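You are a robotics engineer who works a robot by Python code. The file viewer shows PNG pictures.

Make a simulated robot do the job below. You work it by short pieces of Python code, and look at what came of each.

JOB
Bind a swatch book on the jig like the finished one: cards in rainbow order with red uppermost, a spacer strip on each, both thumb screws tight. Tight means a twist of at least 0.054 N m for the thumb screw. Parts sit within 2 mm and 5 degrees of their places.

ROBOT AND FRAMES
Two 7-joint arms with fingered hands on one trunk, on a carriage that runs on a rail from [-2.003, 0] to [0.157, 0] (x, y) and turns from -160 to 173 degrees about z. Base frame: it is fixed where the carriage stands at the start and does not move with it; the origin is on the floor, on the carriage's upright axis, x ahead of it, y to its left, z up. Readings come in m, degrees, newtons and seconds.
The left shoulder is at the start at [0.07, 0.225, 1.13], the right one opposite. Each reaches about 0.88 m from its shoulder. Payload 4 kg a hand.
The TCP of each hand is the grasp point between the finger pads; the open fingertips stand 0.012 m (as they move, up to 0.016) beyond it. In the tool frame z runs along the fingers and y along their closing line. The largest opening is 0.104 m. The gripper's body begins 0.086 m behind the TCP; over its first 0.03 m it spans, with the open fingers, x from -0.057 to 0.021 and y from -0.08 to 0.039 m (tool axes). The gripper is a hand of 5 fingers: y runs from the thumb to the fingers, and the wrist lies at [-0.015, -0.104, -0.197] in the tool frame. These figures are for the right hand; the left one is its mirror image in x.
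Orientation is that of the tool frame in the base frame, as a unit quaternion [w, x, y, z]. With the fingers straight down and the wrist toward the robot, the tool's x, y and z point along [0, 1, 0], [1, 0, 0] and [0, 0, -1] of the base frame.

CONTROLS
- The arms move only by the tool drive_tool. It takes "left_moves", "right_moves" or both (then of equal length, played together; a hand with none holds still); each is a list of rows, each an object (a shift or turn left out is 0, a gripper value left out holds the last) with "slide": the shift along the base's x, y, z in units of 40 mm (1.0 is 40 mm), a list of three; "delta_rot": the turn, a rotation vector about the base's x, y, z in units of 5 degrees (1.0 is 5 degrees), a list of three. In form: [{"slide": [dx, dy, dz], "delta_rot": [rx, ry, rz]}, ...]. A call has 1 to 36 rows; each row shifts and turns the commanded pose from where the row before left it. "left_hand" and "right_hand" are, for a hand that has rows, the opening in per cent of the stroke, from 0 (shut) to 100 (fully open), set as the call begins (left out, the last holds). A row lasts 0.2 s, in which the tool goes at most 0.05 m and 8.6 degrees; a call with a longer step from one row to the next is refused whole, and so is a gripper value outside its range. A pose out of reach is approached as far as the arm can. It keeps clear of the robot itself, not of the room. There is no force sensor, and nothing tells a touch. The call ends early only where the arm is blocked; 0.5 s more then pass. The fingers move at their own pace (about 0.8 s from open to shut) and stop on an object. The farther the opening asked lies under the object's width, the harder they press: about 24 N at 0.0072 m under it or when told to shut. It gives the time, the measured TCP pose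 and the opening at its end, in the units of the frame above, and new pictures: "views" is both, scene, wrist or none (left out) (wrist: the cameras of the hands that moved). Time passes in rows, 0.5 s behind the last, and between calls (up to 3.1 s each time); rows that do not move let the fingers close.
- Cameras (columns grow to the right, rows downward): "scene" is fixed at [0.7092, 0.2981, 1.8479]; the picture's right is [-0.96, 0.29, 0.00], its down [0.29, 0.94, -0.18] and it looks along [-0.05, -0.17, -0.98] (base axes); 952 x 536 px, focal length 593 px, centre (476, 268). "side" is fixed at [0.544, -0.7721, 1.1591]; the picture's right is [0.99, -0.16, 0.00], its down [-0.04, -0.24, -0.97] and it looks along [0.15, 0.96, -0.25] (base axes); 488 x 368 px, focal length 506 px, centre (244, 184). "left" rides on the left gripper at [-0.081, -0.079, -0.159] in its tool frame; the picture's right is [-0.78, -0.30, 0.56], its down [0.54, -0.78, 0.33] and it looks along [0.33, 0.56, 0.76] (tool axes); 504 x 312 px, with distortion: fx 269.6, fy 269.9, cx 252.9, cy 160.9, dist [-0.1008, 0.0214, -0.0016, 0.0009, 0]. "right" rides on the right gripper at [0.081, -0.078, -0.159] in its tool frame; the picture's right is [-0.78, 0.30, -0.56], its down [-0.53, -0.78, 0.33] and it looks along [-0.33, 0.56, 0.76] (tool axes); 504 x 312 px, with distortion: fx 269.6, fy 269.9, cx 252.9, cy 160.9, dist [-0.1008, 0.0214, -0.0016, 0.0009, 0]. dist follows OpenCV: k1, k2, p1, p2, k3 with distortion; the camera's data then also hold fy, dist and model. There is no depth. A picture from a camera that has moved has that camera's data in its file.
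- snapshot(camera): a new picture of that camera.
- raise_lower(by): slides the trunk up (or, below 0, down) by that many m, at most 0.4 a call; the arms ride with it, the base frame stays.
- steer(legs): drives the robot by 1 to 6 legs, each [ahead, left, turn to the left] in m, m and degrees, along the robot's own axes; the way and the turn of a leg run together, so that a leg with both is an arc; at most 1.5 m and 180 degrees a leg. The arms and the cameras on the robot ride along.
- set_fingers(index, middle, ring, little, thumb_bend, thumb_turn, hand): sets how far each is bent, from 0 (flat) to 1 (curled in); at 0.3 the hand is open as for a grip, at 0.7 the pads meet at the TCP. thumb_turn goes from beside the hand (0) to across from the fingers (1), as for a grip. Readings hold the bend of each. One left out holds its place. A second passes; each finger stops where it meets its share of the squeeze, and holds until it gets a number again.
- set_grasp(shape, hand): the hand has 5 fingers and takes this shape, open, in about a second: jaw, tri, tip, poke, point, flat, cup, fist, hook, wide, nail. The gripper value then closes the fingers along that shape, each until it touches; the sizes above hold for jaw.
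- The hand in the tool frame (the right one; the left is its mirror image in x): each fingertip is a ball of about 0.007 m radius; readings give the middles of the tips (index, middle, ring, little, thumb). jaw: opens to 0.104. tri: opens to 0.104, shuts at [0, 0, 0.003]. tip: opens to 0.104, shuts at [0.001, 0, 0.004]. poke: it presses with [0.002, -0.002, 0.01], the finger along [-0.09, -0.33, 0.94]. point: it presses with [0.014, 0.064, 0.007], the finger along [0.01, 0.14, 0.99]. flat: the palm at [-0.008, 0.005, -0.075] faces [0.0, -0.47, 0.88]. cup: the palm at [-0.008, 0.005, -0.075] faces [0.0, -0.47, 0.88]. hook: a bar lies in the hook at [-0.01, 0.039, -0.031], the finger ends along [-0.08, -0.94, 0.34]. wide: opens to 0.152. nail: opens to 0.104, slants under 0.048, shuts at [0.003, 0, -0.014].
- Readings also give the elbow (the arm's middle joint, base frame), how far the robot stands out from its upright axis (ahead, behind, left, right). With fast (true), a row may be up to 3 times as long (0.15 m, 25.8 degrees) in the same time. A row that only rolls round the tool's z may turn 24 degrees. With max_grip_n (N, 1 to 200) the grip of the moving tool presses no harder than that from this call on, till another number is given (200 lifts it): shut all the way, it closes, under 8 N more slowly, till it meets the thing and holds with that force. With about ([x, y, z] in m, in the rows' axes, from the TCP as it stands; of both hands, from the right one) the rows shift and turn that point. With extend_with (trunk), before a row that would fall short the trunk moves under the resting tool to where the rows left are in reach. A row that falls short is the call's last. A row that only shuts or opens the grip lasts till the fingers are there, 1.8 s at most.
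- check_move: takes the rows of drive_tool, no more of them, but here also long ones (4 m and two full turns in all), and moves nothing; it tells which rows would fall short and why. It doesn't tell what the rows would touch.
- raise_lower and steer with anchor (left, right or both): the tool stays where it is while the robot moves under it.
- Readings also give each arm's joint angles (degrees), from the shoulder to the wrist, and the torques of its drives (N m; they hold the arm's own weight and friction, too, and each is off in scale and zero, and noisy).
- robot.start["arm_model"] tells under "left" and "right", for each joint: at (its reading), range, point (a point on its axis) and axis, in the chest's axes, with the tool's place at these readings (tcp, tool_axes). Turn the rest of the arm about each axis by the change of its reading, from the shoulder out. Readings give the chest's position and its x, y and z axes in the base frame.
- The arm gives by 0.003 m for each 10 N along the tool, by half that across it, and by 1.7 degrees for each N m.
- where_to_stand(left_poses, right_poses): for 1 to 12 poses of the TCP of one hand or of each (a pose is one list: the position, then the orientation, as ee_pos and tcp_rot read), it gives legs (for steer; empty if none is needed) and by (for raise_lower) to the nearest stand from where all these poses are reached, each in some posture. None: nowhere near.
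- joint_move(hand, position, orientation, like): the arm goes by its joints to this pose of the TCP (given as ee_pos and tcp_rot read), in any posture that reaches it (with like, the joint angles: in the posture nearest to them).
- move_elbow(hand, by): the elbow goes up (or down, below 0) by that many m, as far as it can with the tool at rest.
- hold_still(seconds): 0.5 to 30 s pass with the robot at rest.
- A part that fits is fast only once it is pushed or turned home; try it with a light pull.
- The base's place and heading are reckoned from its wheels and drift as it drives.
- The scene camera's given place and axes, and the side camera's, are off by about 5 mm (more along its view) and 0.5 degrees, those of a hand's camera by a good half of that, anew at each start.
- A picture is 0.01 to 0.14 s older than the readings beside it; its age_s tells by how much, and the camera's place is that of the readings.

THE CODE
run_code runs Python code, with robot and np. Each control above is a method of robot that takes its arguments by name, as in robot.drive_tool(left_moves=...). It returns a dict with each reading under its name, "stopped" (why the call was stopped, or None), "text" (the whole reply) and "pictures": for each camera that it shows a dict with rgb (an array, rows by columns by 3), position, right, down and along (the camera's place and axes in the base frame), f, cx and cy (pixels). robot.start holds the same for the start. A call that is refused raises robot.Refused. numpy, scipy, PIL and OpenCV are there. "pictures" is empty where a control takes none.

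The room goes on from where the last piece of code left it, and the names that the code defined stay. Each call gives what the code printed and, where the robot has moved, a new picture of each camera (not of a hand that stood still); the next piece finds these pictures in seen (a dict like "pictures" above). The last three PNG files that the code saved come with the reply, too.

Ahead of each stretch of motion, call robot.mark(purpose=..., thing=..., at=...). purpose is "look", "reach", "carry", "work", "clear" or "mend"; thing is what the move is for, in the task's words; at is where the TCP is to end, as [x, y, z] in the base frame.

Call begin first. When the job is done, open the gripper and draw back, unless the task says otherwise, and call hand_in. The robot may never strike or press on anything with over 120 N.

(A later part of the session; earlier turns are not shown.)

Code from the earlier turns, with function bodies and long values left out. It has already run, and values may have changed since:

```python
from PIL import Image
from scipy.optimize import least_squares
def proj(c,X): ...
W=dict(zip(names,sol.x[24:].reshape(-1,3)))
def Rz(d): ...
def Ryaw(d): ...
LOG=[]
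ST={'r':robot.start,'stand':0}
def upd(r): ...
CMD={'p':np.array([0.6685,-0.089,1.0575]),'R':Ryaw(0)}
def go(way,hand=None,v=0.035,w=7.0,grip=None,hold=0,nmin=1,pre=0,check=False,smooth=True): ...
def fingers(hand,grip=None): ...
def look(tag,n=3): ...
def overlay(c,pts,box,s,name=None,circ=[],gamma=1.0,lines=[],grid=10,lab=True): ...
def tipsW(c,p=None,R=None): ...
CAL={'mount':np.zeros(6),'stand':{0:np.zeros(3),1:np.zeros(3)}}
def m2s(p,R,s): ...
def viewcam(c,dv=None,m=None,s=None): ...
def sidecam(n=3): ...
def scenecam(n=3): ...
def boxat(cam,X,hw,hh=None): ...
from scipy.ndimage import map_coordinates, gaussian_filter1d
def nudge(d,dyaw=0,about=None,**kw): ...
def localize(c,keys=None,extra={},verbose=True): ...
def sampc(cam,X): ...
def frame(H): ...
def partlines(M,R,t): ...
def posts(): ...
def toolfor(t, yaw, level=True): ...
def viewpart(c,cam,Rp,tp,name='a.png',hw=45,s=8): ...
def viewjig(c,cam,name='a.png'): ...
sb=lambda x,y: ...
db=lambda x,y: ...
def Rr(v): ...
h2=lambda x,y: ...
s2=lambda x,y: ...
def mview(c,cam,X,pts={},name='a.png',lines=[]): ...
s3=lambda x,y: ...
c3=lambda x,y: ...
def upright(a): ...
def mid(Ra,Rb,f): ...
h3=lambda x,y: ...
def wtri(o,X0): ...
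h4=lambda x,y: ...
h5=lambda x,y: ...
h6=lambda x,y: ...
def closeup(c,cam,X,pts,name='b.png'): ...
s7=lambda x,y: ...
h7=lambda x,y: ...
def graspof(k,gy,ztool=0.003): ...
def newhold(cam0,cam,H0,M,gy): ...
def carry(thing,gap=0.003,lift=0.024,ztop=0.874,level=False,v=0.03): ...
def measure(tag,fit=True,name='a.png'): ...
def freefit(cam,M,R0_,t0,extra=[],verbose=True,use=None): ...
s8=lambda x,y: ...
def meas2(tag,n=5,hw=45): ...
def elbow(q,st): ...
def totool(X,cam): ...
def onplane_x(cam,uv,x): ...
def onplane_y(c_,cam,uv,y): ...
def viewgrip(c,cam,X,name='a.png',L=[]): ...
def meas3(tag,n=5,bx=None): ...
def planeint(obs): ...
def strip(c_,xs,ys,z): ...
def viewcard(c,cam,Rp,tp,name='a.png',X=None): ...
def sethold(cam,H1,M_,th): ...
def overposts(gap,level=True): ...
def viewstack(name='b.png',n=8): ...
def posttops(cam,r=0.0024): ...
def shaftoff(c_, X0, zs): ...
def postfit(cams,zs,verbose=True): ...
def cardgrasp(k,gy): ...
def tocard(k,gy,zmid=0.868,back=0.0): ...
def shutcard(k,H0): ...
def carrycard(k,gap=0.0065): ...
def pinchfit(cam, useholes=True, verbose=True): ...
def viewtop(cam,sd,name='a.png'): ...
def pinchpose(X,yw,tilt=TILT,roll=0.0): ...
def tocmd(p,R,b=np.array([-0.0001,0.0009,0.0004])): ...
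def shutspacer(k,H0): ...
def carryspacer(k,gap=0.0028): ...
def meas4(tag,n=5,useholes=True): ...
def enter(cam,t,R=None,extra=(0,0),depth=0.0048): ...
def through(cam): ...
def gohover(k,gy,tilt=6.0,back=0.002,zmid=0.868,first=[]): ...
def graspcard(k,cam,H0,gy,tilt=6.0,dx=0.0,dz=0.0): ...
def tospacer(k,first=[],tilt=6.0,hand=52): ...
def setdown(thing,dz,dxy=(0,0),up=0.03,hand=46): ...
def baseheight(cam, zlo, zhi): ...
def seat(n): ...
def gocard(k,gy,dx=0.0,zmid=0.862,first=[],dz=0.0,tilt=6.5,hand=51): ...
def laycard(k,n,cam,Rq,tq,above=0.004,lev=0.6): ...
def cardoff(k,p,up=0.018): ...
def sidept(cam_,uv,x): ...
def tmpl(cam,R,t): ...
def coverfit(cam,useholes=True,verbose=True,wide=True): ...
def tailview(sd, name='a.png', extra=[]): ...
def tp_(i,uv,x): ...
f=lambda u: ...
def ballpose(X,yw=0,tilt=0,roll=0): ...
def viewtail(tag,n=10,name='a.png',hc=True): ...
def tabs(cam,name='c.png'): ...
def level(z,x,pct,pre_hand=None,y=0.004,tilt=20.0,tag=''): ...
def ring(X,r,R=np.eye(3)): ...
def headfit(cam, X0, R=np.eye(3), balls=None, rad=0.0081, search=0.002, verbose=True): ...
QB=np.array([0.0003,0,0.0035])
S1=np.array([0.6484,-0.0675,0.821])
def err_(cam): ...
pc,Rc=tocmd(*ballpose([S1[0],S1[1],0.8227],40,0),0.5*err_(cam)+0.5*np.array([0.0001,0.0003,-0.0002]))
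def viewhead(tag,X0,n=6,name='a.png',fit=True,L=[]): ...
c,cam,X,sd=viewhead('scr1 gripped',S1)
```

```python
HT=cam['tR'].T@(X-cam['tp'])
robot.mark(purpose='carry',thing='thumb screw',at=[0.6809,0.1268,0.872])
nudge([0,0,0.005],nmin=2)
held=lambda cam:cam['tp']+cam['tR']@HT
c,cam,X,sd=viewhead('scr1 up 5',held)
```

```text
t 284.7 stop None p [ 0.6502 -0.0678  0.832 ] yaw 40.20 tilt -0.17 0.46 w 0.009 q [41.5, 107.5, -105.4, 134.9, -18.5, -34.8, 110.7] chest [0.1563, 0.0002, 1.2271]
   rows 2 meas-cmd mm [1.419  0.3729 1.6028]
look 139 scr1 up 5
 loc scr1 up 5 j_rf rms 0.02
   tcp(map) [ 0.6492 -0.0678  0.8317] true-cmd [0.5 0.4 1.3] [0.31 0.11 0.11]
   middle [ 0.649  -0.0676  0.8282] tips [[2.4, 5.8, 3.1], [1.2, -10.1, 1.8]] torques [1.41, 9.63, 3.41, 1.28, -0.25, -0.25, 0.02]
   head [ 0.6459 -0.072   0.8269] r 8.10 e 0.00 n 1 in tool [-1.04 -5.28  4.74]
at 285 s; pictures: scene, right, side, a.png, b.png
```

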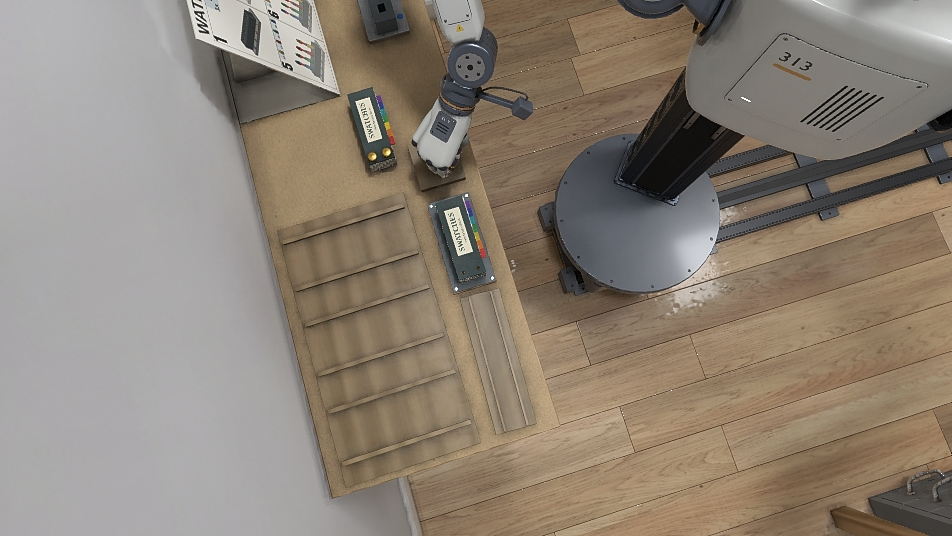

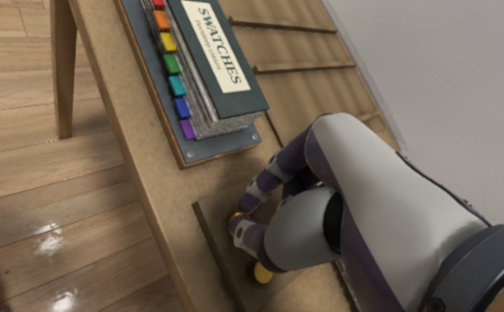

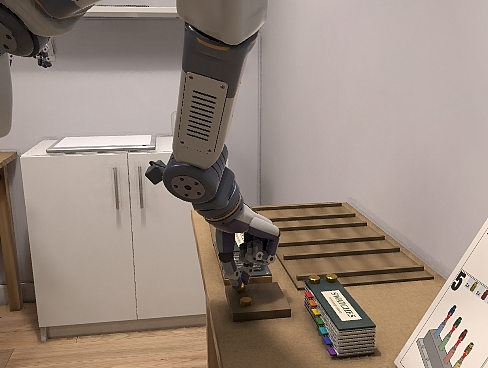

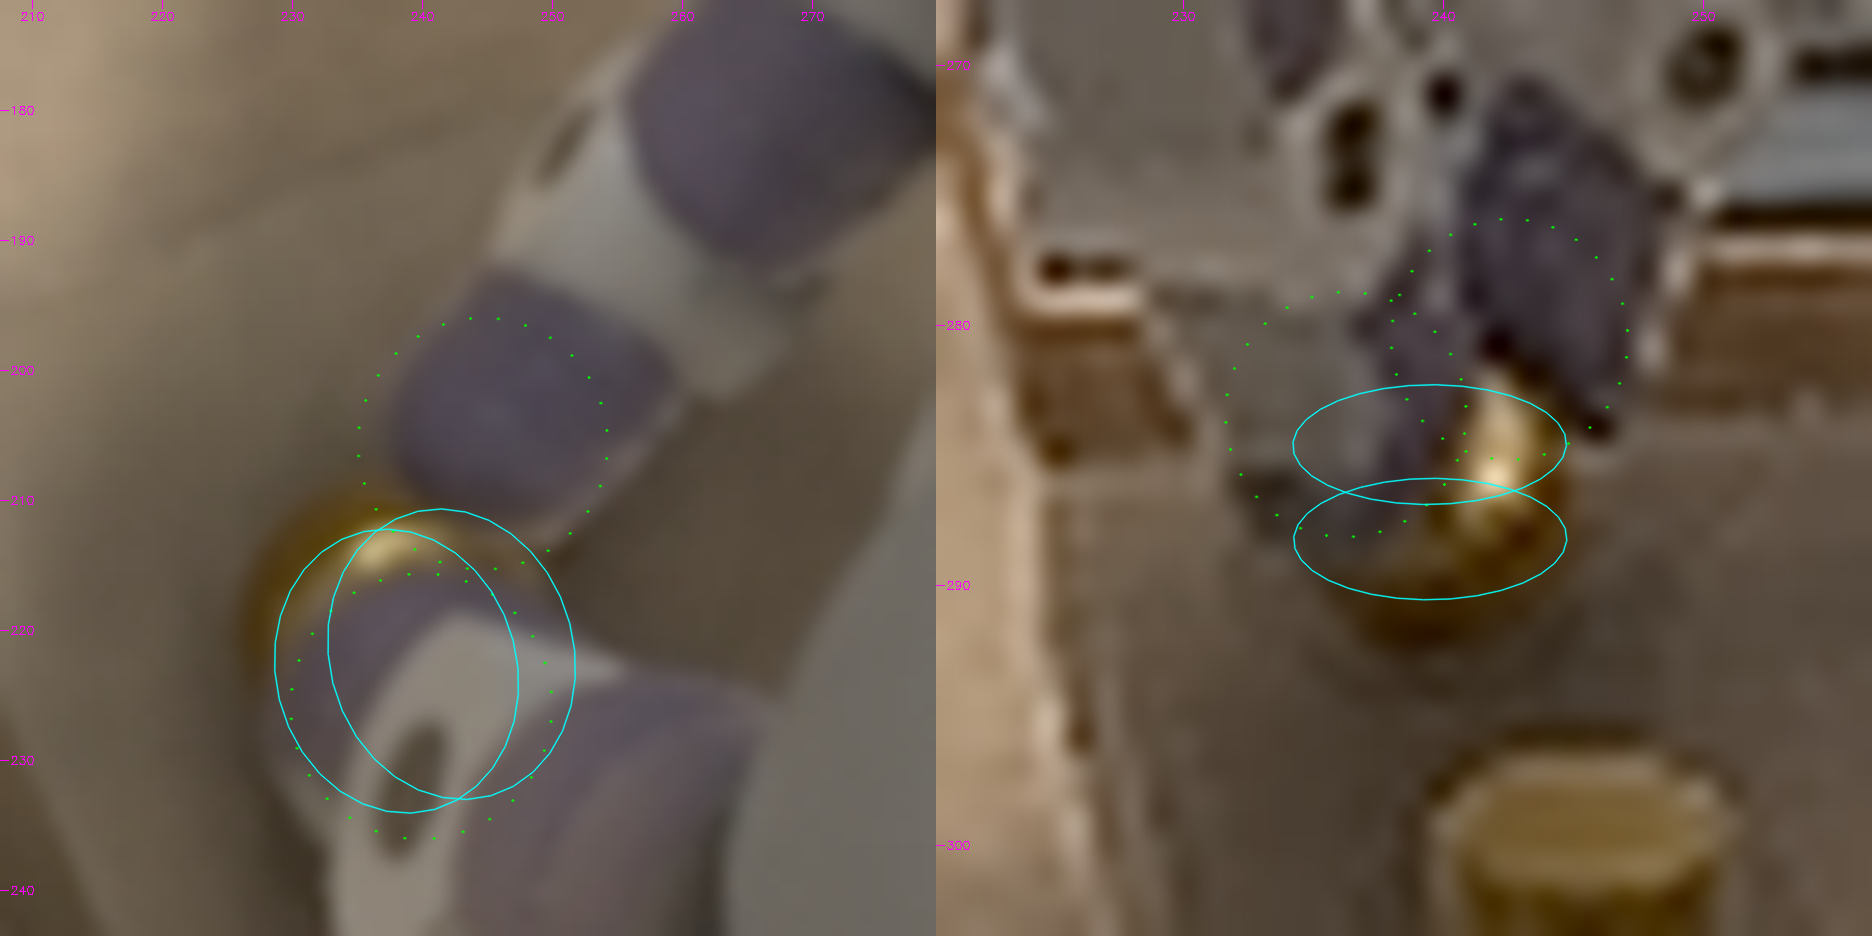

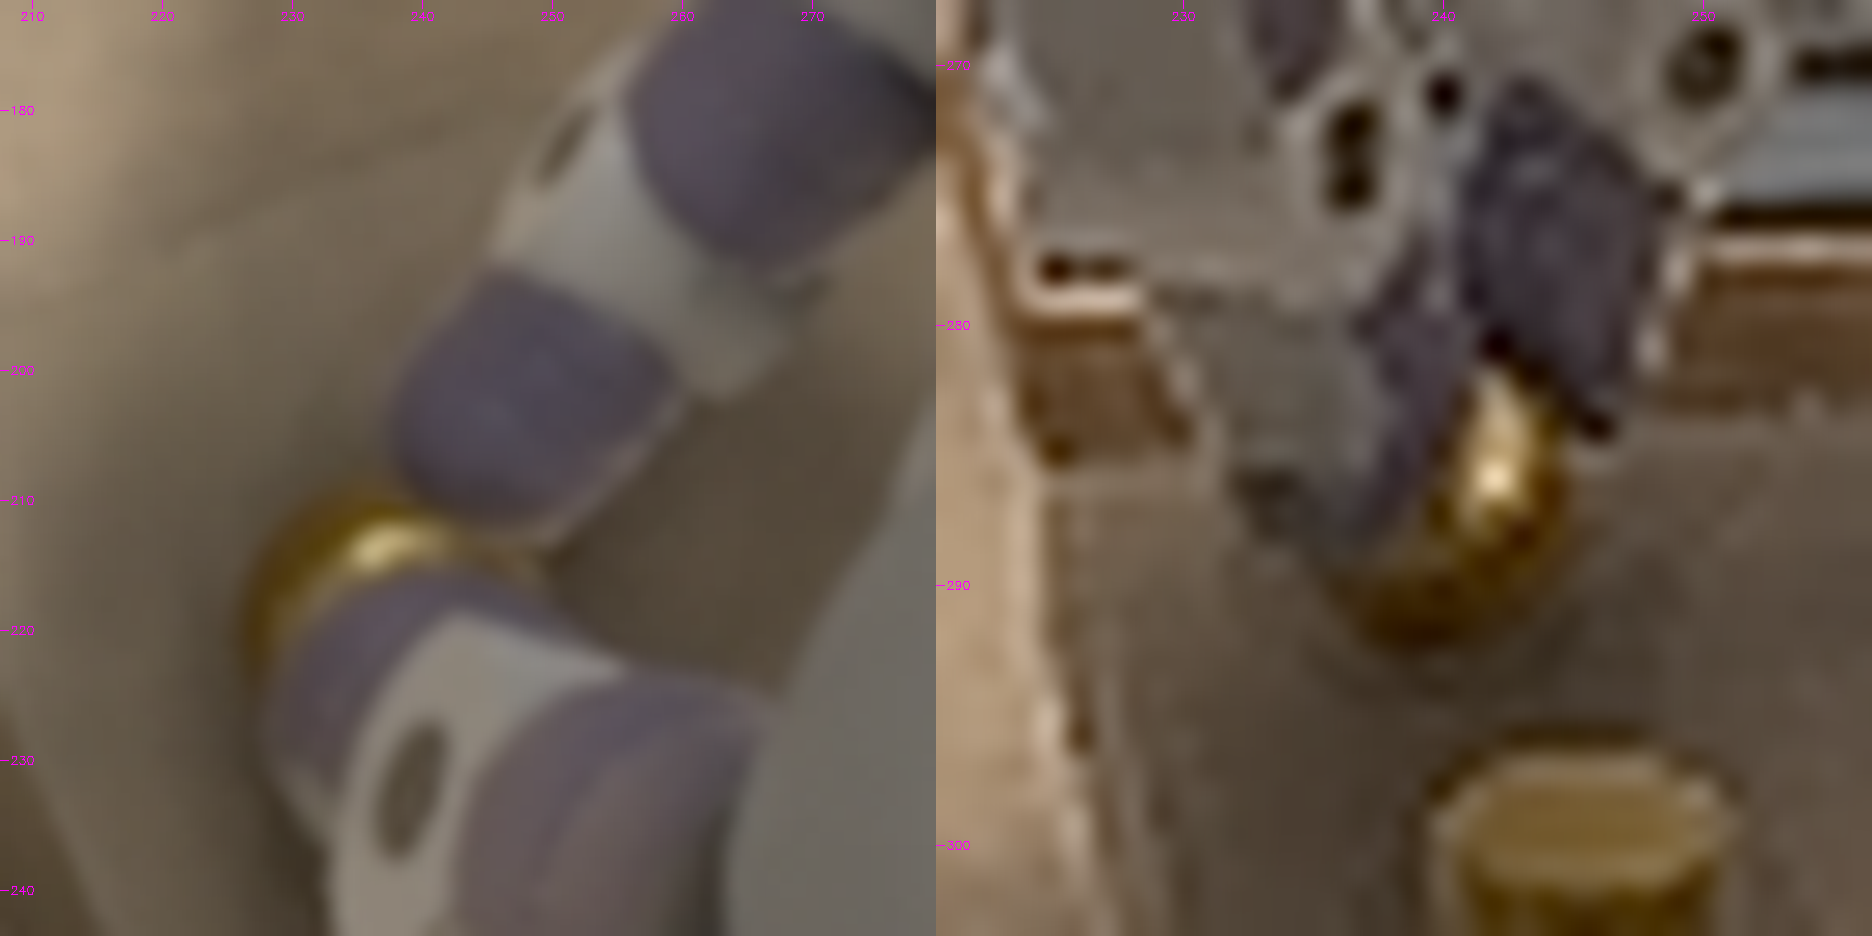

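```python
c=look('scr1 tipped',n=16); cam=localize(c); sd=sidecam(24); sc=scenecam(16); T=tipsW(c,cam['tp'],cam['tR'])
def brass(im):
    im=im.astype(float); return (im[...,0]+im[...,1]-2*im[...,2])/(im.sum(-1)+30)
def cyl(Xc,ax,r=0.008,h=0.007,L=0.007,rs=0.0015):
    # Xc: middle of the head's underside
    ax=ax/np.linalg.norm(ax); u=np.cross(ax,[0.3,0.9,0.1]); u/=np.linalg.norm(u); R=np.c_[u,np.cross(ax,u),ax]
    return [ring(Xc,r,R),ring(Xc+h*ax,r,R),ring(Xc-L*ax,rs,R),np.array([Xc,Xc-L*ax])]
from scipy.spatial import ConvexHull
def sdist(cm_,Xc,ax,U):
    P=np.vstack(cyl(Xc,ax)[:2]); P=np.vstack([P[:33]+0.0003*ax,P[33:]-0.0004*ax]); H=ConvexHull(proj(cm_,P)).equations; return (U@H[:,:2].T+H[:,2]).max(1)
# outline points of the head read off the enlarged pictures
Uh=np.array([[262,680],[243,640],[245,590],[275,535],[320,497],[370,484],[520,548],[550,580]])/13+[208,172]-0.5
bx=boxat(sd,X-[0,0,0.003],18); Us=(np.array([[1330,595],[1365,635],[1420,652],[1470,640],[1520,605],[1555,560],[1572,500],[1560,430],[1520,375]])-[936,0])/26+bx[:2]-0.5
def axis(x): return np.array([np.sin(x[0])*np.cos(x[1]),np.sin(x[0])*np.sin(x[1]),np.cos(x[0])])
for t0 in (0.4,0.8,1.2):
    s=least_squares(lambda x:np.r_[sdist(cam,x[:3],axis(x[3:]),Uh)/0.3,sdist(sd,x[:3],axis(x[3:]),Us)/0.3],[0.6484,-0.0675,0.82,t0,np.radians(220)],x_scale=[1e-3]*3+[0.1,0.1]); x=s.x
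    print(x[:3],np.degrees(x[3:]),s.cost,'low z',cyl(x[:3],axis(x[3:]))[0][:,2].min(),'tip',x[:3]-0.007*axis(x[3:]))
LL=cyl(x[:3],axis(x[3:]))+[ring(np.r_[S1[:2],0.815],0.002)]; cc_=[(T[j],0.007) for j in(0,4)]
a=overlay(cam,{},(208,182,270,244),15,None,cc_,gamma=0.55,lines=LL); b=overlay(sd,{},bx,26,None,cc_,gamma=0.6,lines=LL); Image.fromarray(np.hstack([a[:930],b[:930]])).save('a.png')
a=overlay(cam,{},(208,182,270,244),15,None,gamma=0.5); b=overlay(sd,{},bx,26,None,gamma=0.55); Image.fromarray(np.hstack([a[:930],b[:930]])).save('b.png')
overlay(sc,{},boxat(sc,S1,20),22,'c.png',gamma=0.6,lines=LL);
```

```text
look 140 scr1 tipped
 loc scr1 tipped j_rf rms 0.02
   tcp(map) [ 0.6492 -0.0678  0.8317] true-cmd [0.4 0.4 1.3] [0.31 0.11 0.12]
[ 0.647  -0.0672  0.8199] [ 43.1214 246.0575] 7.856704485804984 low z 0.8144261787481127 tip [ 0.649  -0.0628  0.8148]
[ 0.6471 -0.0669  0.82  ] [ 46.2152 246.8719] 7.782773371651719 low z 0.8142177634913664 tip [ 0.6491 -0.0623  0.8151]
[ 0.649  -0.0671  0.8213] [ 78.4397 218.0665] 9.681234398497704 low z 0.8135136351464958 tip [ 0.6544 -0.0629  0.8199]
at 285 s; pictures: a.png, b.png, c.png
```

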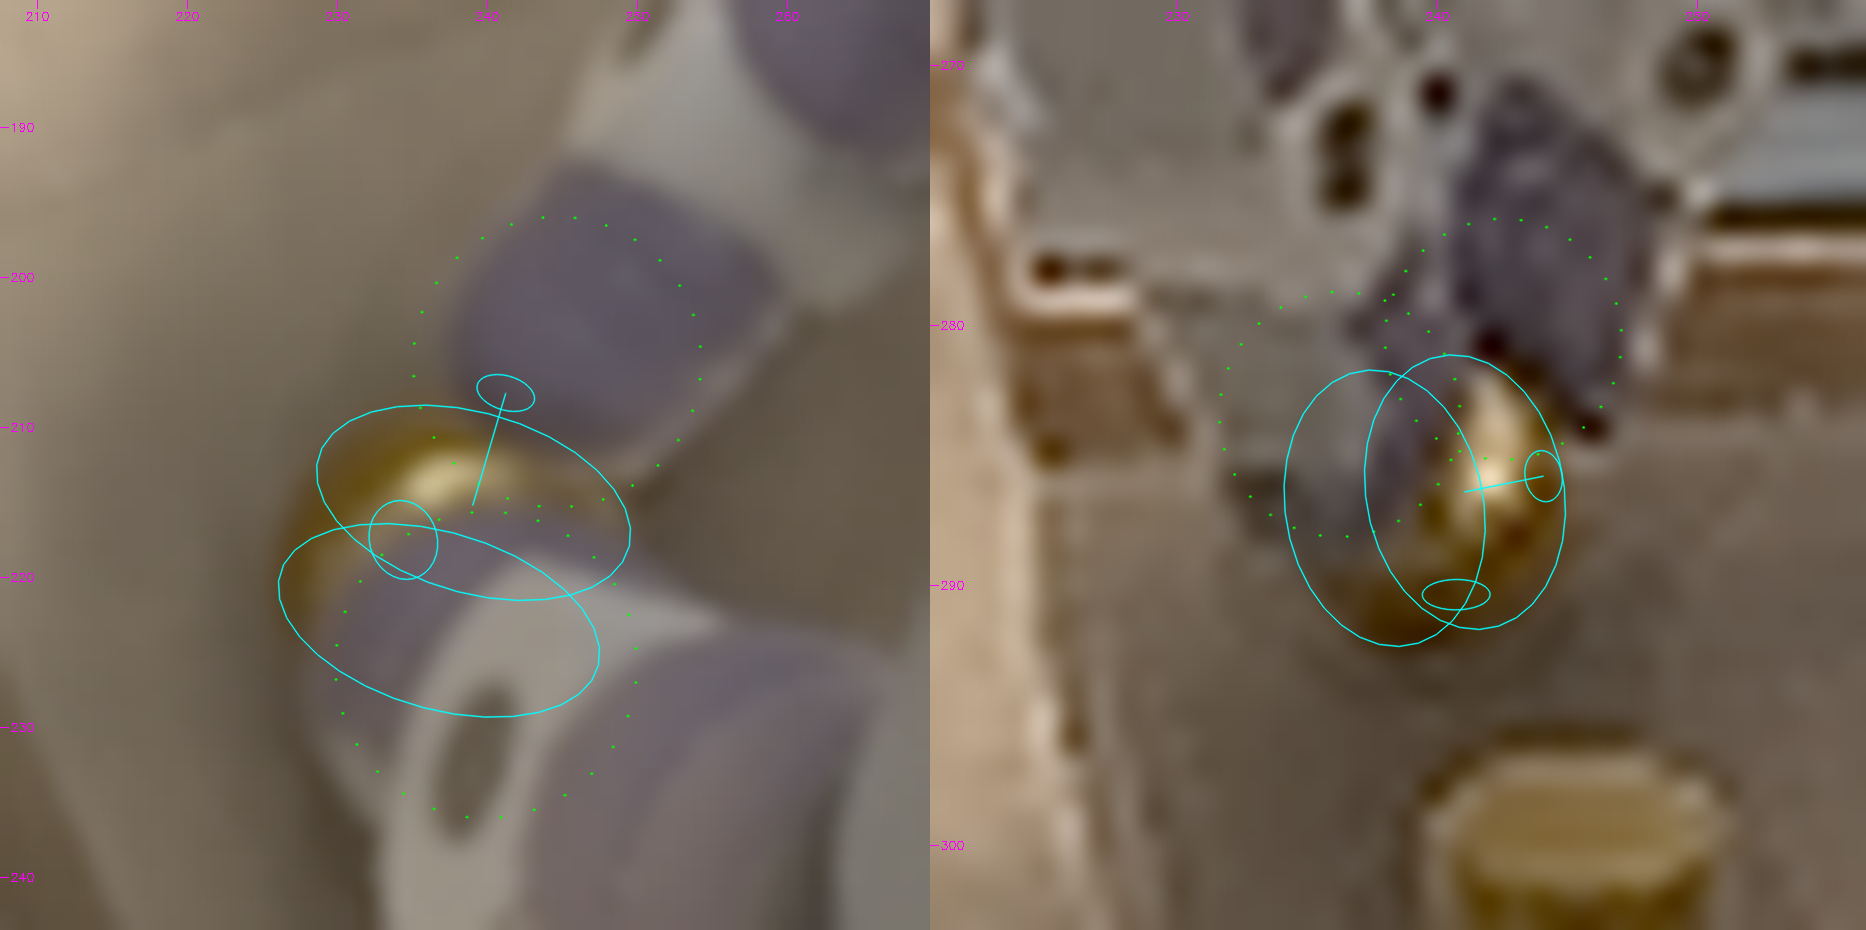

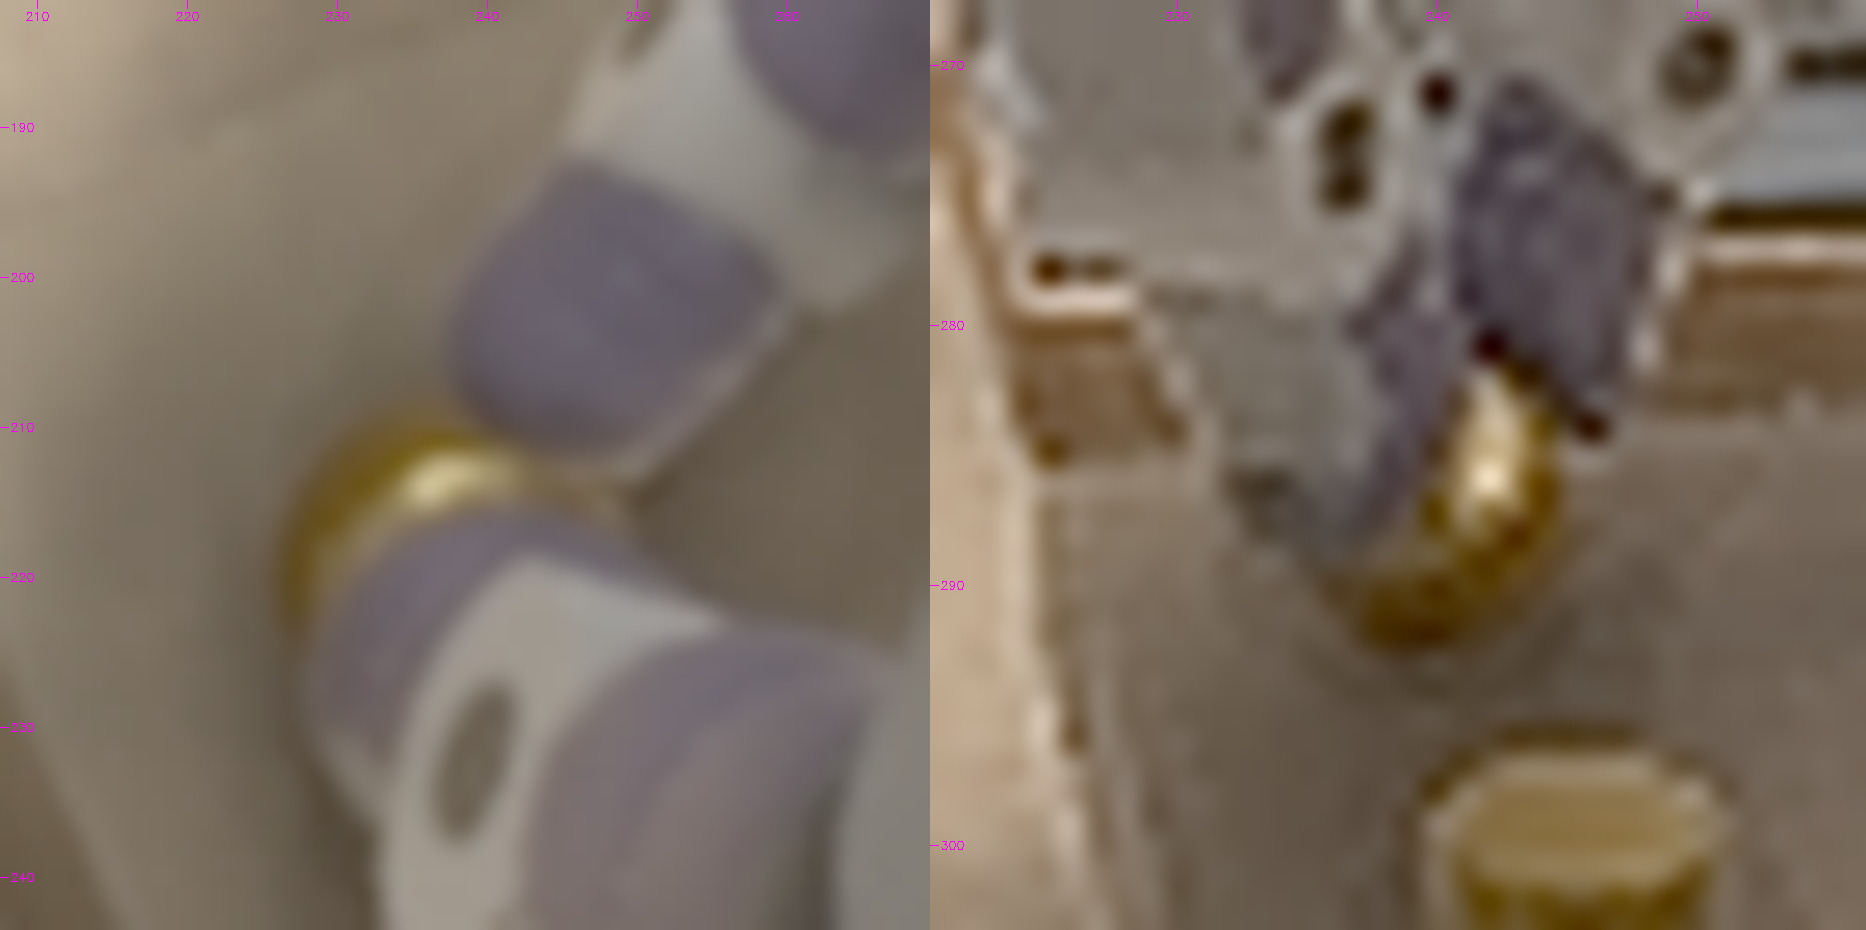

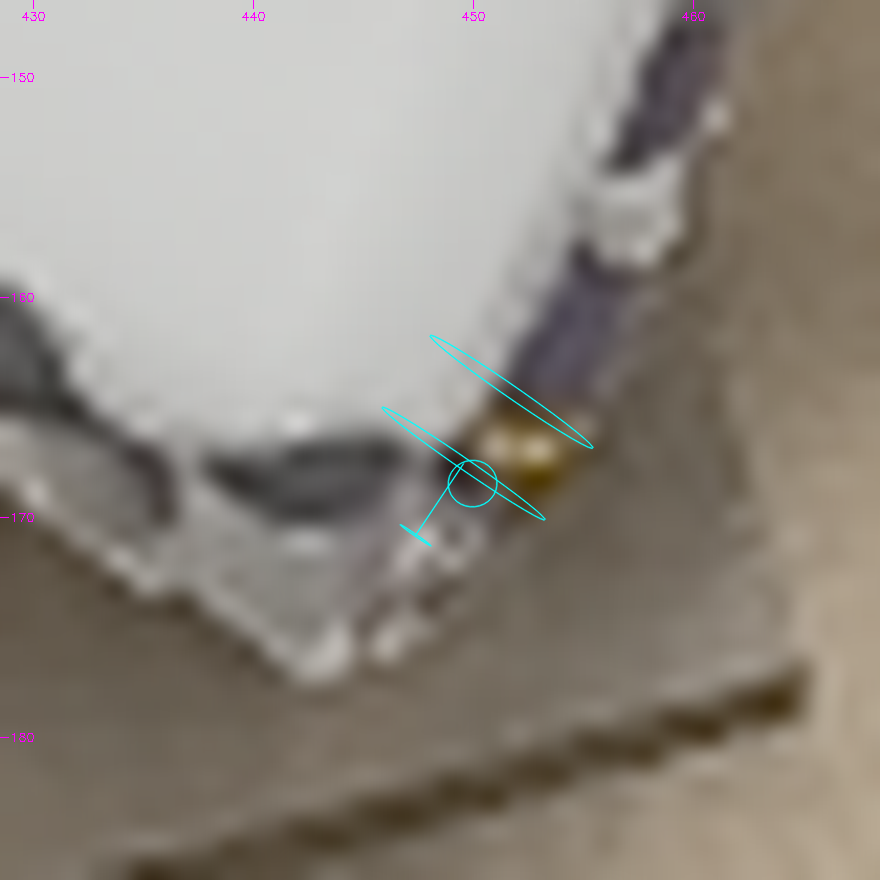

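```python
robot.mark(purpose='mend',thing='thumb screw',at=[float(x) for x in CMD['p']])
fingers(32)
c=look('scr1 let go',n=12); cam=localize(c); sd=sidecam(16); sc=scenecam(12); T=tipsW(c,cam['tp'],cam['tR'])
a=overlay(cam,{},(205,182,267,244),15,None,gamma=0.55); b=overlay(sd,{},bx,26,None,gamma=0.6); Image.fromarray(np.hstack([a[:930],b[:930]])).save('a.png')
LL=cyl(np.r_[S1[:2],0.815],np.array([0,0,1.]),h=0.006)[:2]
a=overlay(cam,{},(205,182,267,244),15,None,gamma=0.55,lines=LL); b=overlay(sd,{},bx,26,None,gamma=0.6,lines=LL); Image.fromarray(np.hstack([a[:930],b[:930]])).save('b.png')
```

```text
t 286.0 stop None p [ 0.6487 -0.0677  0.8318] yaw 40.20 tilt -0.17 0.46 w 0.0339 q [41.6, 107.3, -105.6, 134.8, -18.7, -34.9, 110.9] chest [0.1564, 0.0001, 1.2272]
   tips [[0.0001, 0.0238, 0.0035], [-0.0092, -0.0043, -0.0482], [-0.0249, -0.0066, -0.0556], [-0.0365, -0.008, -0.0616], [-0.0004, -0.0248, 0.0029]] [0.56, 0.93, 0.95, 0.96, 0.56, 1.0]
look 141 scr1 let go
 loc scr1 let go j_rf rms 0.02
   tcp(map) [ 0.6487 -0.0681  0.8313] true-cmd [-0.1  0.1  0.9] [0.33 0.11 0.16]
at 286 s; pictures: scene, right, side, a.png, b.png
```

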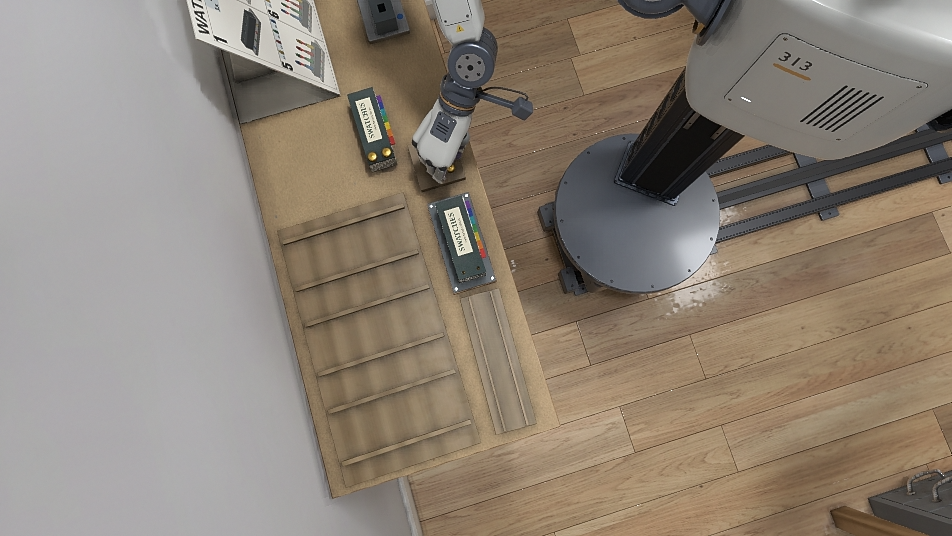

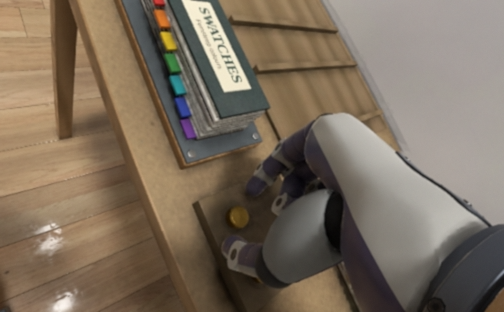

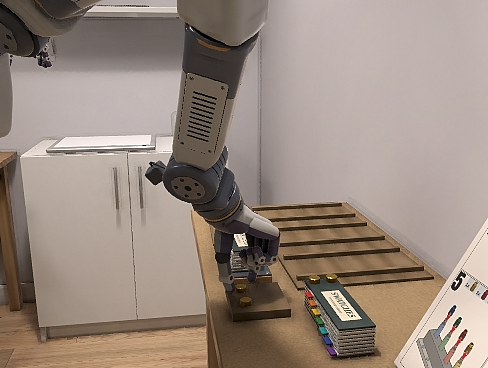

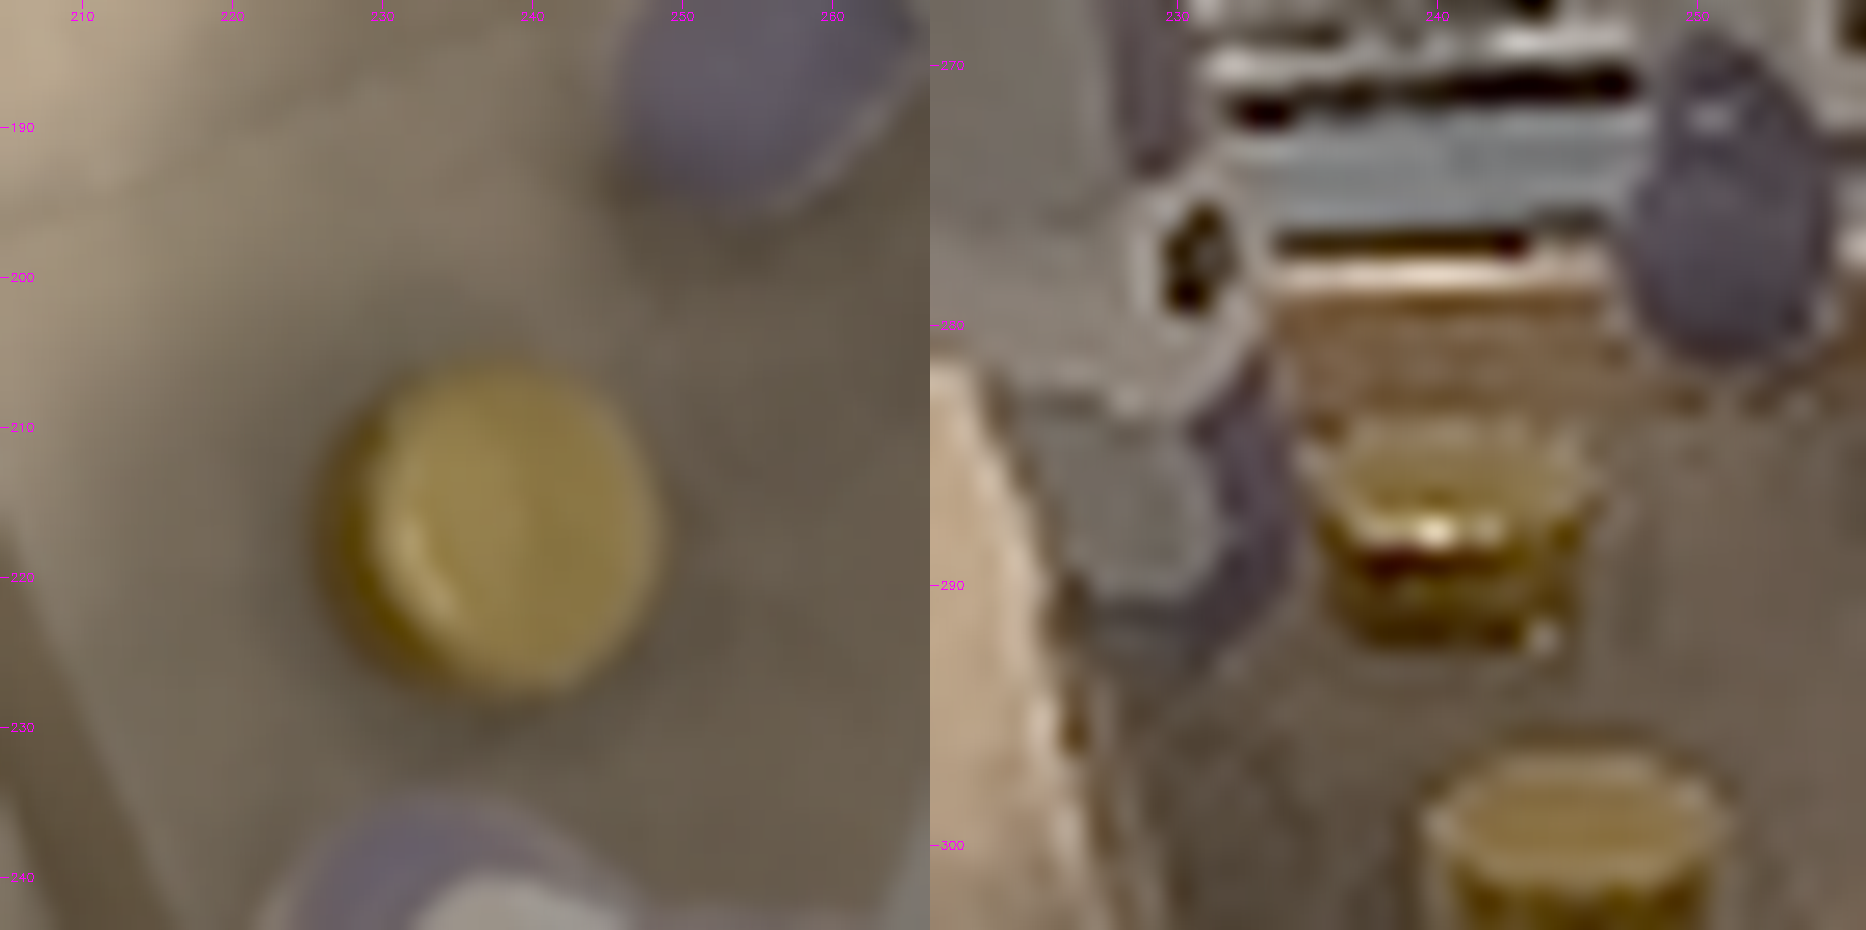

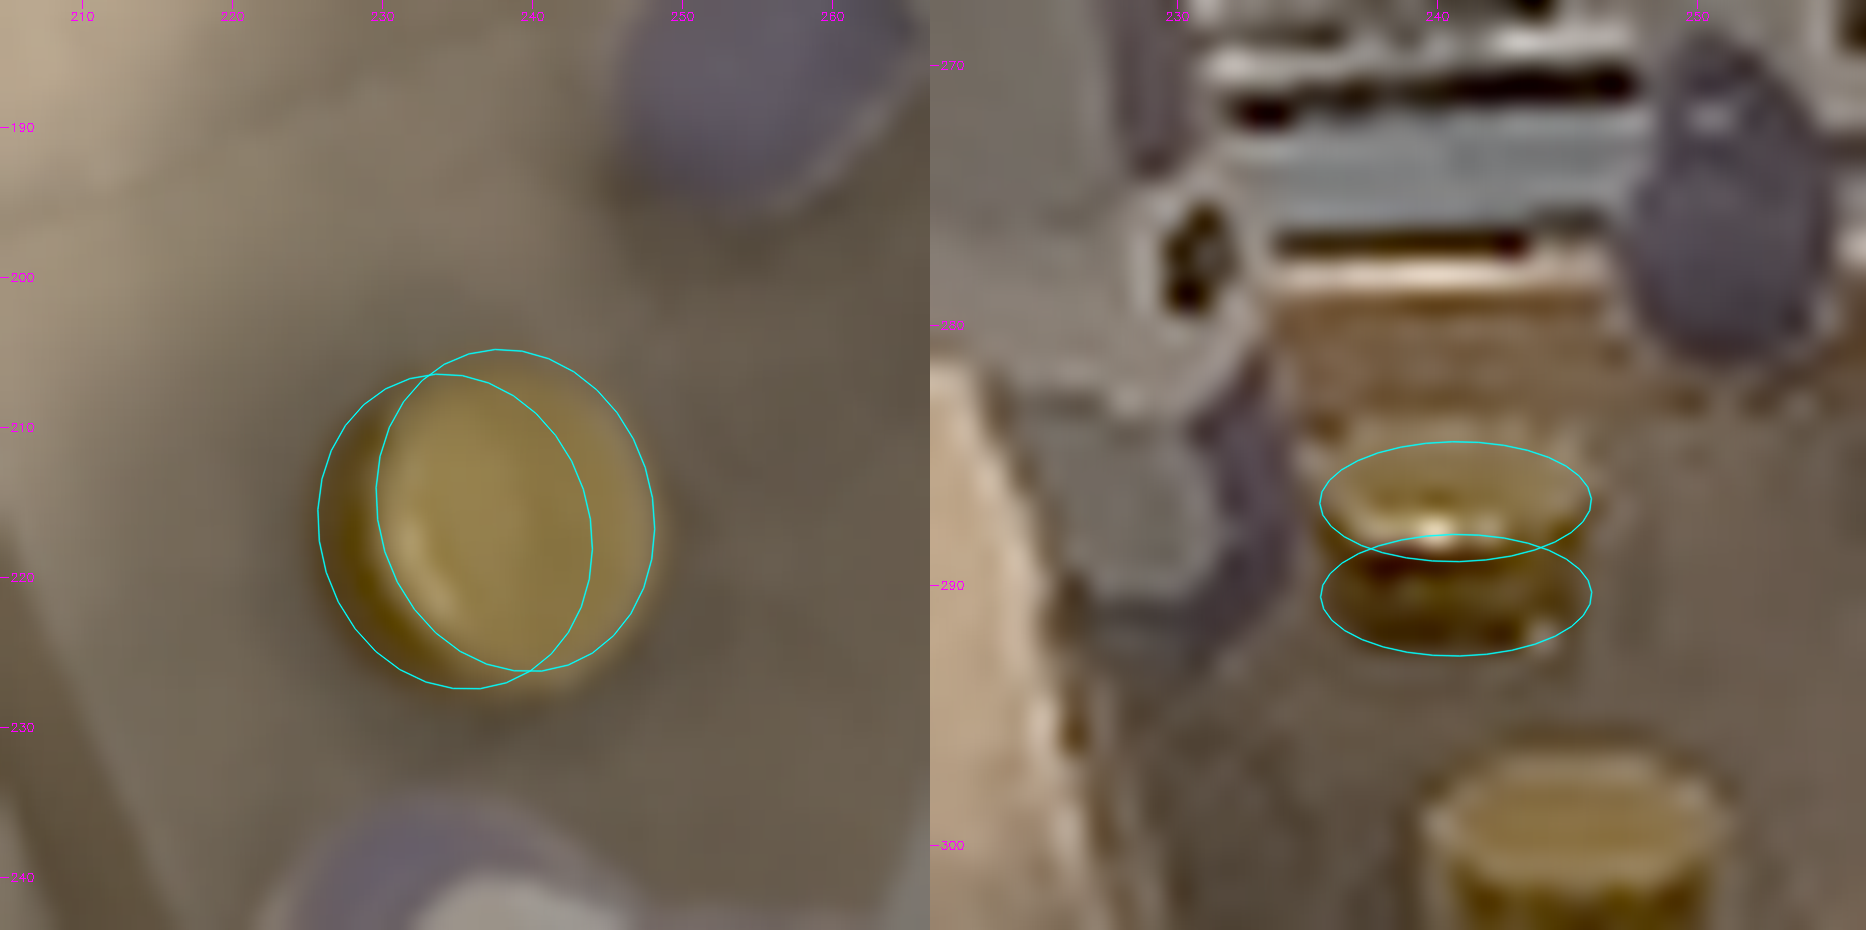

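```python
X=headfit(cam,S1)[0]; S1=X.copy(); e0=err_(cam)
QN=np.array([0.0008,-0.0005,-0.0145])   # middle between the ball centres, shape nail
def nailpose(X,yw=0,tilt=0,roll=0):
    R=Rz(yw)@Rr([tilt,roll,0])@Ryaw(0); return np.array(X)-R@QN,R
pc,Rc=tocmd(*nailpose([S1[0],S1[1],0.8222],40,0),np.array([0.0001,0.0004,0.0003]))
robot.mark(purpose='reach',thing='thumb screw',at=[float(x) for x in pc])
upd(robot.set_grasp(shape='nail',hand='right'))
go((pc+[0,0,0.007],Rc),nmin=4,hand=25,pre=2)
print(ST['r']['right_fingertips'],ST['r']['right_bend'])
QBt=QB.copy(); QB=QN
c,cam,X,sd=viewhead('nail over scr1',S1)
T=tipsW(c,cam['tp'],cam['tR']); overlay(sd,{},(205,245,285,315),13,'c.png',[(T[j],0.007) for j in(0,4)],gamma=0.65);
```

```text
head [ 0.6482 -0.0682  0.821 ] r 7.96 e 0.11 n 48 in tool [ 0.19 -0.52 10.35]
t 286.9 stop None p [ 0.6487 -0.0677  0.8318] yaw 40.20 tilt -0.17 0.46 w 0.0927 q [41.6, 107.3, -105.6, 134.8, -18.7, -34.9, 110.9] chest [0.1564, 0.0001, 1.2272]
t 290.1 stop None p [ 0.6501 -0.0691  0.8148] yaw 40.20 tilt -0.17 0.46 w 0.0263 q [42.1, 104.3, -108.1, 132.4, -21.8, -36.0, 113.7] chest [0.1564, 0.0001, 1.2272]
   rows 6 meas-cmd mm [ 1.1321 -0.2276  0.4   ]
[[0.0015, 0.02, -0.0146], [-0.0092, -0.0043, -0.0482], [-0.0257, -0.0072, -0.055], [-0.0365, -0.008, -0.0616], [0.0023, -0.0211, -0.0154]] [0.71, 0.93, 0.95, 0.96, 0.5, 1.0]
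look 142 nail over scr1
 loc nail over scr1 j_rf j_rn rms 0.15
   tcp(map) [ 0.6493 -0.0681  0.8143] true-cmd [ 0.3  0.8 -0.1] [0.31 0.1  0.11]
   middle [ 0.6484 -0.0679  0.8288] tips [[1.5, 20.0, -14.6], [2.3, -21.1, -15.4]] torques [1.57, 8.87, 3.67, 1.61, -0.41, -0.36, 0.01]
   head [ 0.6484 -0.0679  0.821 ] r 8.07 e 0.21 n 42 in tool [ 0.74 -0.57 -6.73]
at 290 s; pictures: scene, right, side, a.png, b.png, c.png
```

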